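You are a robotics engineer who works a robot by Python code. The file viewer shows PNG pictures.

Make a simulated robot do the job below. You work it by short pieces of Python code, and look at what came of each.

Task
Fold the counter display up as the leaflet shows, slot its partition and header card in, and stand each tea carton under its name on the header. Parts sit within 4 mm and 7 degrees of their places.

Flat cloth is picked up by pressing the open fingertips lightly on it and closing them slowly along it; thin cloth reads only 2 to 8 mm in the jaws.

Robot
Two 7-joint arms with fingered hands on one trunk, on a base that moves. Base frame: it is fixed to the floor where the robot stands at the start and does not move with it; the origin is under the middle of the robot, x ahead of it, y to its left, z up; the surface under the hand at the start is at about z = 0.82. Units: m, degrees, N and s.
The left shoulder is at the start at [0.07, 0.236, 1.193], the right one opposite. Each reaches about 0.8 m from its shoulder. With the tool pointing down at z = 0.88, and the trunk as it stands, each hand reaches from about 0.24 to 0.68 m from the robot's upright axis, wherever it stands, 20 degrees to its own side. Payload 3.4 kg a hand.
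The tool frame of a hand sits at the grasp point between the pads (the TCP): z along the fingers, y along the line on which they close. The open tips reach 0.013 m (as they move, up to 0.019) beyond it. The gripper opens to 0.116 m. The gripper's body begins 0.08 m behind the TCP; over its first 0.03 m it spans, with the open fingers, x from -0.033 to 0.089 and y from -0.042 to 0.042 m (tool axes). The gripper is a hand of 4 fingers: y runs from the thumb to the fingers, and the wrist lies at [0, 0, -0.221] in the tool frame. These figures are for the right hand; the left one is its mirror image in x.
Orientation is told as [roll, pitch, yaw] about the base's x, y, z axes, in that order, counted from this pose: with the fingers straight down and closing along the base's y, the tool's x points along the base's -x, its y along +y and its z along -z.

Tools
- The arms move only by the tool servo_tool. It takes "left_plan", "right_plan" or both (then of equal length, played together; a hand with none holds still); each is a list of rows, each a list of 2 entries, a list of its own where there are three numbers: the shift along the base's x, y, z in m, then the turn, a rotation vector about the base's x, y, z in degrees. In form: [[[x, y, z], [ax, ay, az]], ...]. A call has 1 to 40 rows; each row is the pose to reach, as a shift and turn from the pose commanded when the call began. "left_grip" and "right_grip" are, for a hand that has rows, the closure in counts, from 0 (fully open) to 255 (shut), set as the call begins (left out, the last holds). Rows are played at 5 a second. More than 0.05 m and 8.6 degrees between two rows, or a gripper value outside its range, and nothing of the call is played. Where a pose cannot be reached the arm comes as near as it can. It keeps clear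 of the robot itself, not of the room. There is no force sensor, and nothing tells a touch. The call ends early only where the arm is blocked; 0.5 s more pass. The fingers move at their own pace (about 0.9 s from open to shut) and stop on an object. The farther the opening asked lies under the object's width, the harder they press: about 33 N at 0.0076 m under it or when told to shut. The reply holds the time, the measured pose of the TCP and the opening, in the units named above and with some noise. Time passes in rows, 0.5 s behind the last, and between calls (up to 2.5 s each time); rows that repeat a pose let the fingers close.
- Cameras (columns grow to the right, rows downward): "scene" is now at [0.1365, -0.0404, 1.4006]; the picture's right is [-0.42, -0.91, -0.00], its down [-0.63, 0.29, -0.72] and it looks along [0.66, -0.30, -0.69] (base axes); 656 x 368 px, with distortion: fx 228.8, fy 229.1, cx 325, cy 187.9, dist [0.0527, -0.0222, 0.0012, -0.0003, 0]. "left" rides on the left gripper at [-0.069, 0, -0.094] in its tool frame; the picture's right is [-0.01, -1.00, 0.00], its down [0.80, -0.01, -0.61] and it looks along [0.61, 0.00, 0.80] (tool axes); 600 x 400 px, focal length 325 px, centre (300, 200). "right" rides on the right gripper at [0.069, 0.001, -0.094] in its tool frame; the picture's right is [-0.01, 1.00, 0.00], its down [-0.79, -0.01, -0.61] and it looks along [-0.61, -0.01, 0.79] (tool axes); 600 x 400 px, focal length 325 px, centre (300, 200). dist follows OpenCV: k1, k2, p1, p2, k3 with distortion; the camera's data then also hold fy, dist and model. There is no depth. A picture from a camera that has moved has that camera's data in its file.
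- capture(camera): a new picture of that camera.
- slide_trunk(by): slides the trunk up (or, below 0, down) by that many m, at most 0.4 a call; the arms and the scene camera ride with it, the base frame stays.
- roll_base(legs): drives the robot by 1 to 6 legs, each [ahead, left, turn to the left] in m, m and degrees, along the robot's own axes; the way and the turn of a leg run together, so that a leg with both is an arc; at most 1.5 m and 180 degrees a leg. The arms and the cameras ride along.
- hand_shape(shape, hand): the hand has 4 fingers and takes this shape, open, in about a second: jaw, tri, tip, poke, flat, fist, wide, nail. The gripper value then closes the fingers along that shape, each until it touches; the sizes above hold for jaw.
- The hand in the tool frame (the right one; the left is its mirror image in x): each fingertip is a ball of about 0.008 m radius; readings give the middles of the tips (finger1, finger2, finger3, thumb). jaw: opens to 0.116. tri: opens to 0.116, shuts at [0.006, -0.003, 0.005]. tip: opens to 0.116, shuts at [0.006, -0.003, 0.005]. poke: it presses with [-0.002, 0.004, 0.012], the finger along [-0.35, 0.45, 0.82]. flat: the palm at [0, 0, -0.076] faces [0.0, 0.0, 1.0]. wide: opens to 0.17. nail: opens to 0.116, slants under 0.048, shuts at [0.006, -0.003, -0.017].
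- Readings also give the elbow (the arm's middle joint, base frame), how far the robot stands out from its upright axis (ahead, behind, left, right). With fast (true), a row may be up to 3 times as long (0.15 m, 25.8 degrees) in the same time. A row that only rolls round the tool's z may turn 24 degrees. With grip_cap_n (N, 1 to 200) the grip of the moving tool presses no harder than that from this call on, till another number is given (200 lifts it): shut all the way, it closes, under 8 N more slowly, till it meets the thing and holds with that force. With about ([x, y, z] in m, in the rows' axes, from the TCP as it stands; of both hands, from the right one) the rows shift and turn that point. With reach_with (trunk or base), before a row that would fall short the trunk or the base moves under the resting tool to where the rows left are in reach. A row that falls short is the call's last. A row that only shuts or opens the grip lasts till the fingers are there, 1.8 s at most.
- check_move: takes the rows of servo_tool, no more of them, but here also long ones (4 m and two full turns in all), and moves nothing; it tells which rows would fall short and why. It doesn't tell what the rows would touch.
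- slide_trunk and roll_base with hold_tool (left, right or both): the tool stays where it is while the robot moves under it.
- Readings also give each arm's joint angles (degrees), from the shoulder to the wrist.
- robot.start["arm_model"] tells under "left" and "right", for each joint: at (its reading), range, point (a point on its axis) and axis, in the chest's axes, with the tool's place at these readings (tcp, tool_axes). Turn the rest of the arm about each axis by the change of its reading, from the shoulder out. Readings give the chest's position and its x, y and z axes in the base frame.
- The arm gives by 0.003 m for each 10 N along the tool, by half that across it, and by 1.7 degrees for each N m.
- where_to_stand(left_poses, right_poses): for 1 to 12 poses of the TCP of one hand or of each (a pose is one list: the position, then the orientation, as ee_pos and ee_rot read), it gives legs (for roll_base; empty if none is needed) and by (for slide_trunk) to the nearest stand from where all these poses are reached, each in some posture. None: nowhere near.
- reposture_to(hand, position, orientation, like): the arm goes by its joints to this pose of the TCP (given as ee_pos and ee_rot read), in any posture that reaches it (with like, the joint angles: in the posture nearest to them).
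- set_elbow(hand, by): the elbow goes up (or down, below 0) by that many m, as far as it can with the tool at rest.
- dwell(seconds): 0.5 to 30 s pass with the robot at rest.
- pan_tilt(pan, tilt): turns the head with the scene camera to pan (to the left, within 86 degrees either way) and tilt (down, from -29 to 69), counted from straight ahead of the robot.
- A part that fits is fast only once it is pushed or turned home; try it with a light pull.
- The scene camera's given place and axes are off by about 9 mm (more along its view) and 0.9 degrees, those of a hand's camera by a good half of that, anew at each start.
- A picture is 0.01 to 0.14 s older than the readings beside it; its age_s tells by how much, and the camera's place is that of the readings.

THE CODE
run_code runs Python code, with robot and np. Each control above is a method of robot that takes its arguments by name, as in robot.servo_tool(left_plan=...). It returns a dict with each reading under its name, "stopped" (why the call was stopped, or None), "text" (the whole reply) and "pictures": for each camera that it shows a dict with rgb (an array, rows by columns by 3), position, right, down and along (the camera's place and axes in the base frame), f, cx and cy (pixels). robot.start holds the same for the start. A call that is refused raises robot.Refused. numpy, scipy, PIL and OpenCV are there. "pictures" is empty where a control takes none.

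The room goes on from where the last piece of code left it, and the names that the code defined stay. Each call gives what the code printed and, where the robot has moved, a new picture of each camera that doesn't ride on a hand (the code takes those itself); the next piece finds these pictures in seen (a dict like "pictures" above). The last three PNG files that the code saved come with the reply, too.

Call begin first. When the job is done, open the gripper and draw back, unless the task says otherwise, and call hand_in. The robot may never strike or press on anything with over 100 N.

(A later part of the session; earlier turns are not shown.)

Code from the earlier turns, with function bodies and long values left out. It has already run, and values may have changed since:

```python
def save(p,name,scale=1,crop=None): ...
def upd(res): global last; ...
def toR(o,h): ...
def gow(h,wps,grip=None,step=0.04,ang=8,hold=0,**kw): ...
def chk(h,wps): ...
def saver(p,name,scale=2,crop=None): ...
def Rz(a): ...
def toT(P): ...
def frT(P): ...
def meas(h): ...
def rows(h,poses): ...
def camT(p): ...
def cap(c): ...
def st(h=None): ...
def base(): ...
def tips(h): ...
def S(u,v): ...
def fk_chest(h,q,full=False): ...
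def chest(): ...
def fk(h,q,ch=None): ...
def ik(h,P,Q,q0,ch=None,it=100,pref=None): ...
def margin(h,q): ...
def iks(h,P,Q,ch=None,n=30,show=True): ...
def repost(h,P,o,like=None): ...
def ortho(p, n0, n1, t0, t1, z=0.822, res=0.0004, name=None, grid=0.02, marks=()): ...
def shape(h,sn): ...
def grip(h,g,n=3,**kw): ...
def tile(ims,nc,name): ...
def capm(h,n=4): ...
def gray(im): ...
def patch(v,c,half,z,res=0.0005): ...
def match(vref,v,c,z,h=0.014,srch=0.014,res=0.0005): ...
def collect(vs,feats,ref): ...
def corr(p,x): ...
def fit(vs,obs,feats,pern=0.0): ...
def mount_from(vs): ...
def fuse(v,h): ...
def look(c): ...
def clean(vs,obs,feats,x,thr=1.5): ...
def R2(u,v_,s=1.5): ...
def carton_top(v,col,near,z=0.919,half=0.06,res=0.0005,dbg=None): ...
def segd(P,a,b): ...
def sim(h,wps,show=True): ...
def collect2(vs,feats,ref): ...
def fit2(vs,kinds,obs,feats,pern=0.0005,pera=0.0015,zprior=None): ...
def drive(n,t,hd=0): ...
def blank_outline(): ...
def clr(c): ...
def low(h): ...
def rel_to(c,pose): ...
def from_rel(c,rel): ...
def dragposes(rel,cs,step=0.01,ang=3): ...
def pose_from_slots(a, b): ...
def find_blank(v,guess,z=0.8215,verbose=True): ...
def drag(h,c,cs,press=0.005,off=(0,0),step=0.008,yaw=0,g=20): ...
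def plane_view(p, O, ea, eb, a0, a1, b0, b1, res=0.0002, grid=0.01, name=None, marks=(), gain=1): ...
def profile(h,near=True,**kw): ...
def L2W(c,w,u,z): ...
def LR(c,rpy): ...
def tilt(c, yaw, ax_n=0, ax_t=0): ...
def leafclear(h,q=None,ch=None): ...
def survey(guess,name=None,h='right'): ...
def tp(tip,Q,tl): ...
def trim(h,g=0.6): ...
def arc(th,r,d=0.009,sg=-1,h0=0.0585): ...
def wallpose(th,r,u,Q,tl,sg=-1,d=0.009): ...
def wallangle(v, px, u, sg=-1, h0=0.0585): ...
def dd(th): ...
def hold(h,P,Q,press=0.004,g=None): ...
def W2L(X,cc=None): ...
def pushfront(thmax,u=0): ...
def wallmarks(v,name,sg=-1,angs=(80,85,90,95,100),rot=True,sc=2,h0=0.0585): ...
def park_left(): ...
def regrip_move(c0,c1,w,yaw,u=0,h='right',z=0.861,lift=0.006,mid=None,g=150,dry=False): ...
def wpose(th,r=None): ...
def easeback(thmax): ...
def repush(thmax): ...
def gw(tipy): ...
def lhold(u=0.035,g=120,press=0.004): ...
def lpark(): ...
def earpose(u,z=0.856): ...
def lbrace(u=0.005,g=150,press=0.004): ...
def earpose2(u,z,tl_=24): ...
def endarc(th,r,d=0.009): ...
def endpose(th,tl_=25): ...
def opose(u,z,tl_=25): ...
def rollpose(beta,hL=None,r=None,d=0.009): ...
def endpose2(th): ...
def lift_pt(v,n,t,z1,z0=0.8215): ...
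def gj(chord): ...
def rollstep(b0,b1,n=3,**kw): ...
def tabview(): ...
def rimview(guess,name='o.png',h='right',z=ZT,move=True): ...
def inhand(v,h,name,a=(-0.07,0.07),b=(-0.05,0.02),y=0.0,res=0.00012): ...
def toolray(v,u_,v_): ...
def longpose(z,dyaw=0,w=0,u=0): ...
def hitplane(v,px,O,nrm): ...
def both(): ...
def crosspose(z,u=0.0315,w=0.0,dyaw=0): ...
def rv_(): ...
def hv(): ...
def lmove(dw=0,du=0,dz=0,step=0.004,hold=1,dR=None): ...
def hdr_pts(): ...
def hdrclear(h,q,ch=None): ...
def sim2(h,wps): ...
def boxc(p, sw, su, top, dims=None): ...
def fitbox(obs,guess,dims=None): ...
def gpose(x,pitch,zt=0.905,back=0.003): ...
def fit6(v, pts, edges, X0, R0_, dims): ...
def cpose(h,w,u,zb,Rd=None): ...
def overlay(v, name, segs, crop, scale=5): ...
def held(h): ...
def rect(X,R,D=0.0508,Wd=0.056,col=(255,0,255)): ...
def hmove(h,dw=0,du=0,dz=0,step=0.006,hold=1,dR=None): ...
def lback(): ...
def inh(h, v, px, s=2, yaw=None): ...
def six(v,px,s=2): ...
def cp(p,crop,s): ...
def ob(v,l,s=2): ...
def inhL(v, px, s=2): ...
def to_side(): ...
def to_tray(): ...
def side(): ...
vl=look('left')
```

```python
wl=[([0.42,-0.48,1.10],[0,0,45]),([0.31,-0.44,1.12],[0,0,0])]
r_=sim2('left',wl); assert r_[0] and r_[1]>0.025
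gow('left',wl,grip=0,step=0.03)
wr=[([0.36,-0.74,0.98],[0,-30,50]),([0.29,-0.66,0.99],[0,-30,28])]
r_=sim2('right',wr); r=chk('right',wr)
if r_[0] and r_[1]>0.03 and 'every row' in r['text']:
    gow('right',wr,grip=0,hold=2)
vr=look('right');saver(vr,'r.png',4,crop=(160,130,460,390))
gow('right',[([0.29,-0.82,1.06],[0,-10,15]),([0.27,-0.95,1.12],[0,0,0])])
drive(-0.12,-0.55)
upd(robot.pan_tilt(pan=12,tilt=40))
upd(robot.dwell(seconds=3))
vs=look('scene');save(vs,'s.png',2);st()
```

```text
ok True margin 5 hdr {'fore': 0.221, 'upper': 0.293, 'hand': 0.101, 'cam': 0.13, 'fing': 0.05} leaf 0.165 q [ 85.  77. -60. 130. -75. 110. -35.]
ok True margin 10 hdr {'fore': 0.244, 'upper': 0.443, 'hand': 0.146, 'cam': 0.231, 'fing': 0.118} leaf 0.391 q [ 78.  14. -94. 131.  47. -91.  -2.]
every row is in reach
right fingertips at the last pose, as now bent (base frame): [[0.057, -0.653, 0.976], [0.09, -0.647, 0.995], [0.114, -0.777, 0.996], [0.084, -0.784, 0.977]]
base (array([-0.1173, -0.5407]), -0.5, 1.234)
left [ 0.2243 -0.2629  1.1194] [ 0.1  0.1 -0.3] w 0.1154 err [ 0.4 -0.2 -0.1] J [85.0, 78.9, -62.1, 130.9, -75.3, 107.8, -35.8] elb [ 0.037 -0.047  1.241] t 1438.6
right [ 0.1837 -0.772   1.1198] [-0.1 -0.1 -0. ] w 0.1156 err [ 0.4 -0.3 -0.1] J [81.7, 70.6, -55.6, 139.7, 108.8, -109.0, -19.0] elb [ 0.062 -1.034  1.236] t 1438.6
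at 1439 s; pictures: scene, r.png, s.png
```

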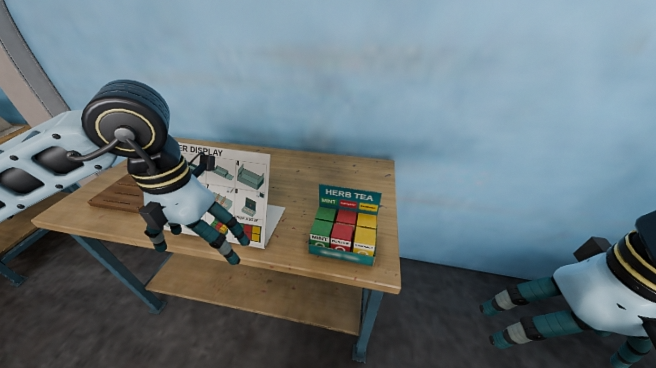

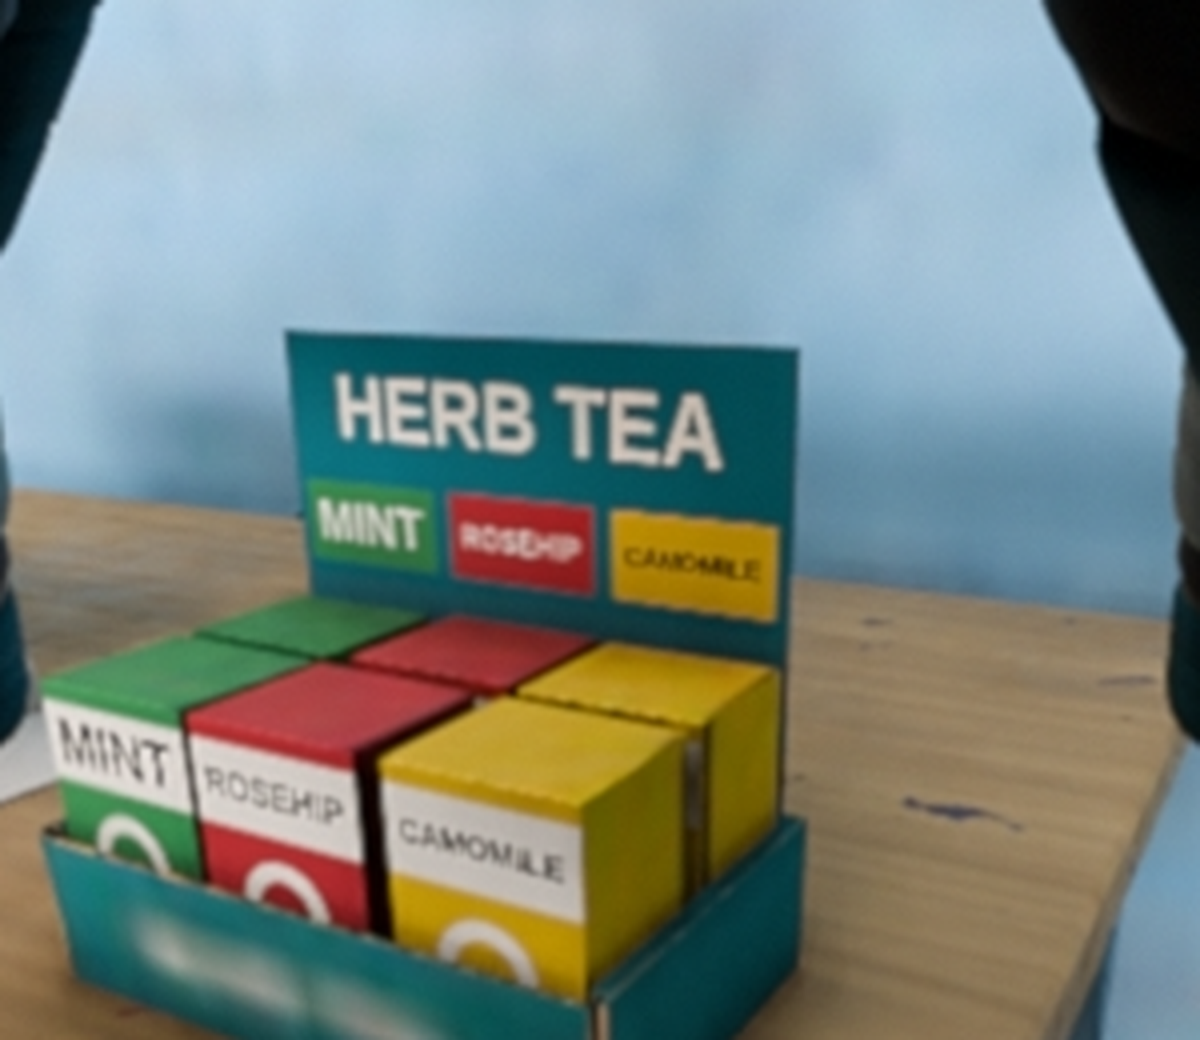

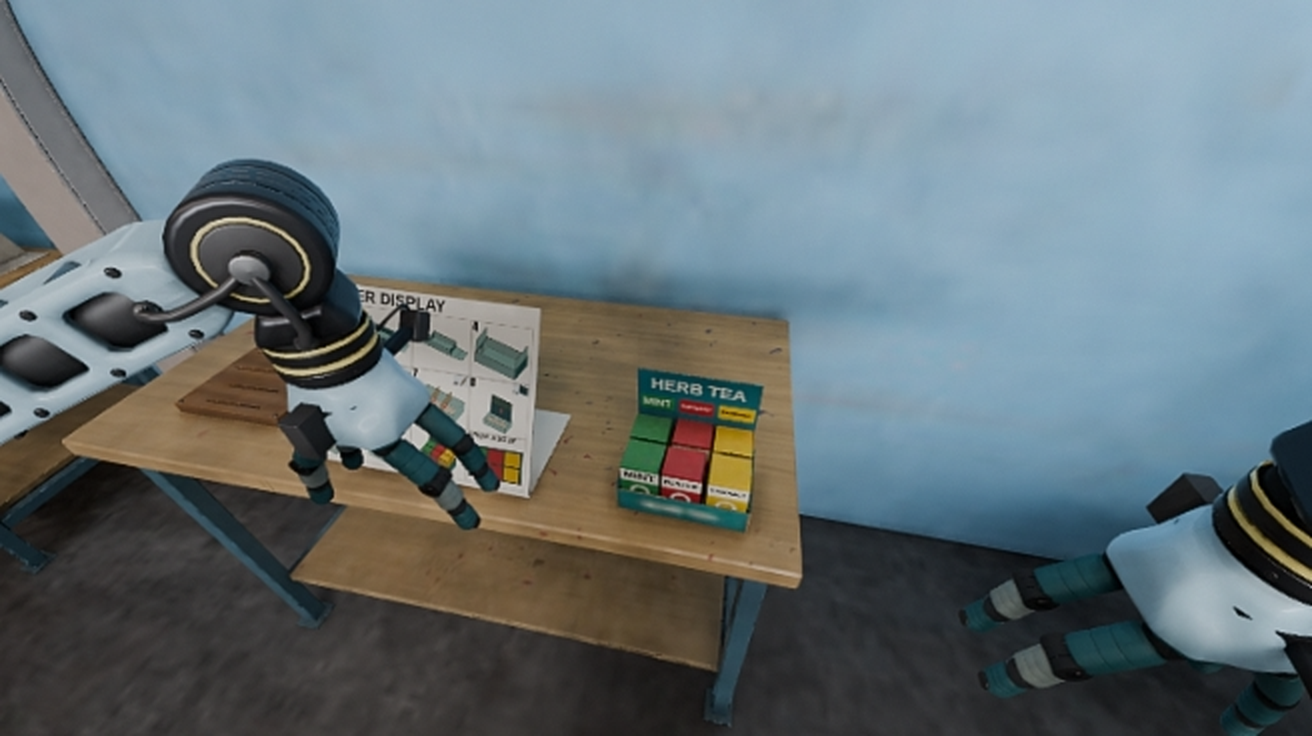

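Request:
hand_in()

```text
Handed in.
```

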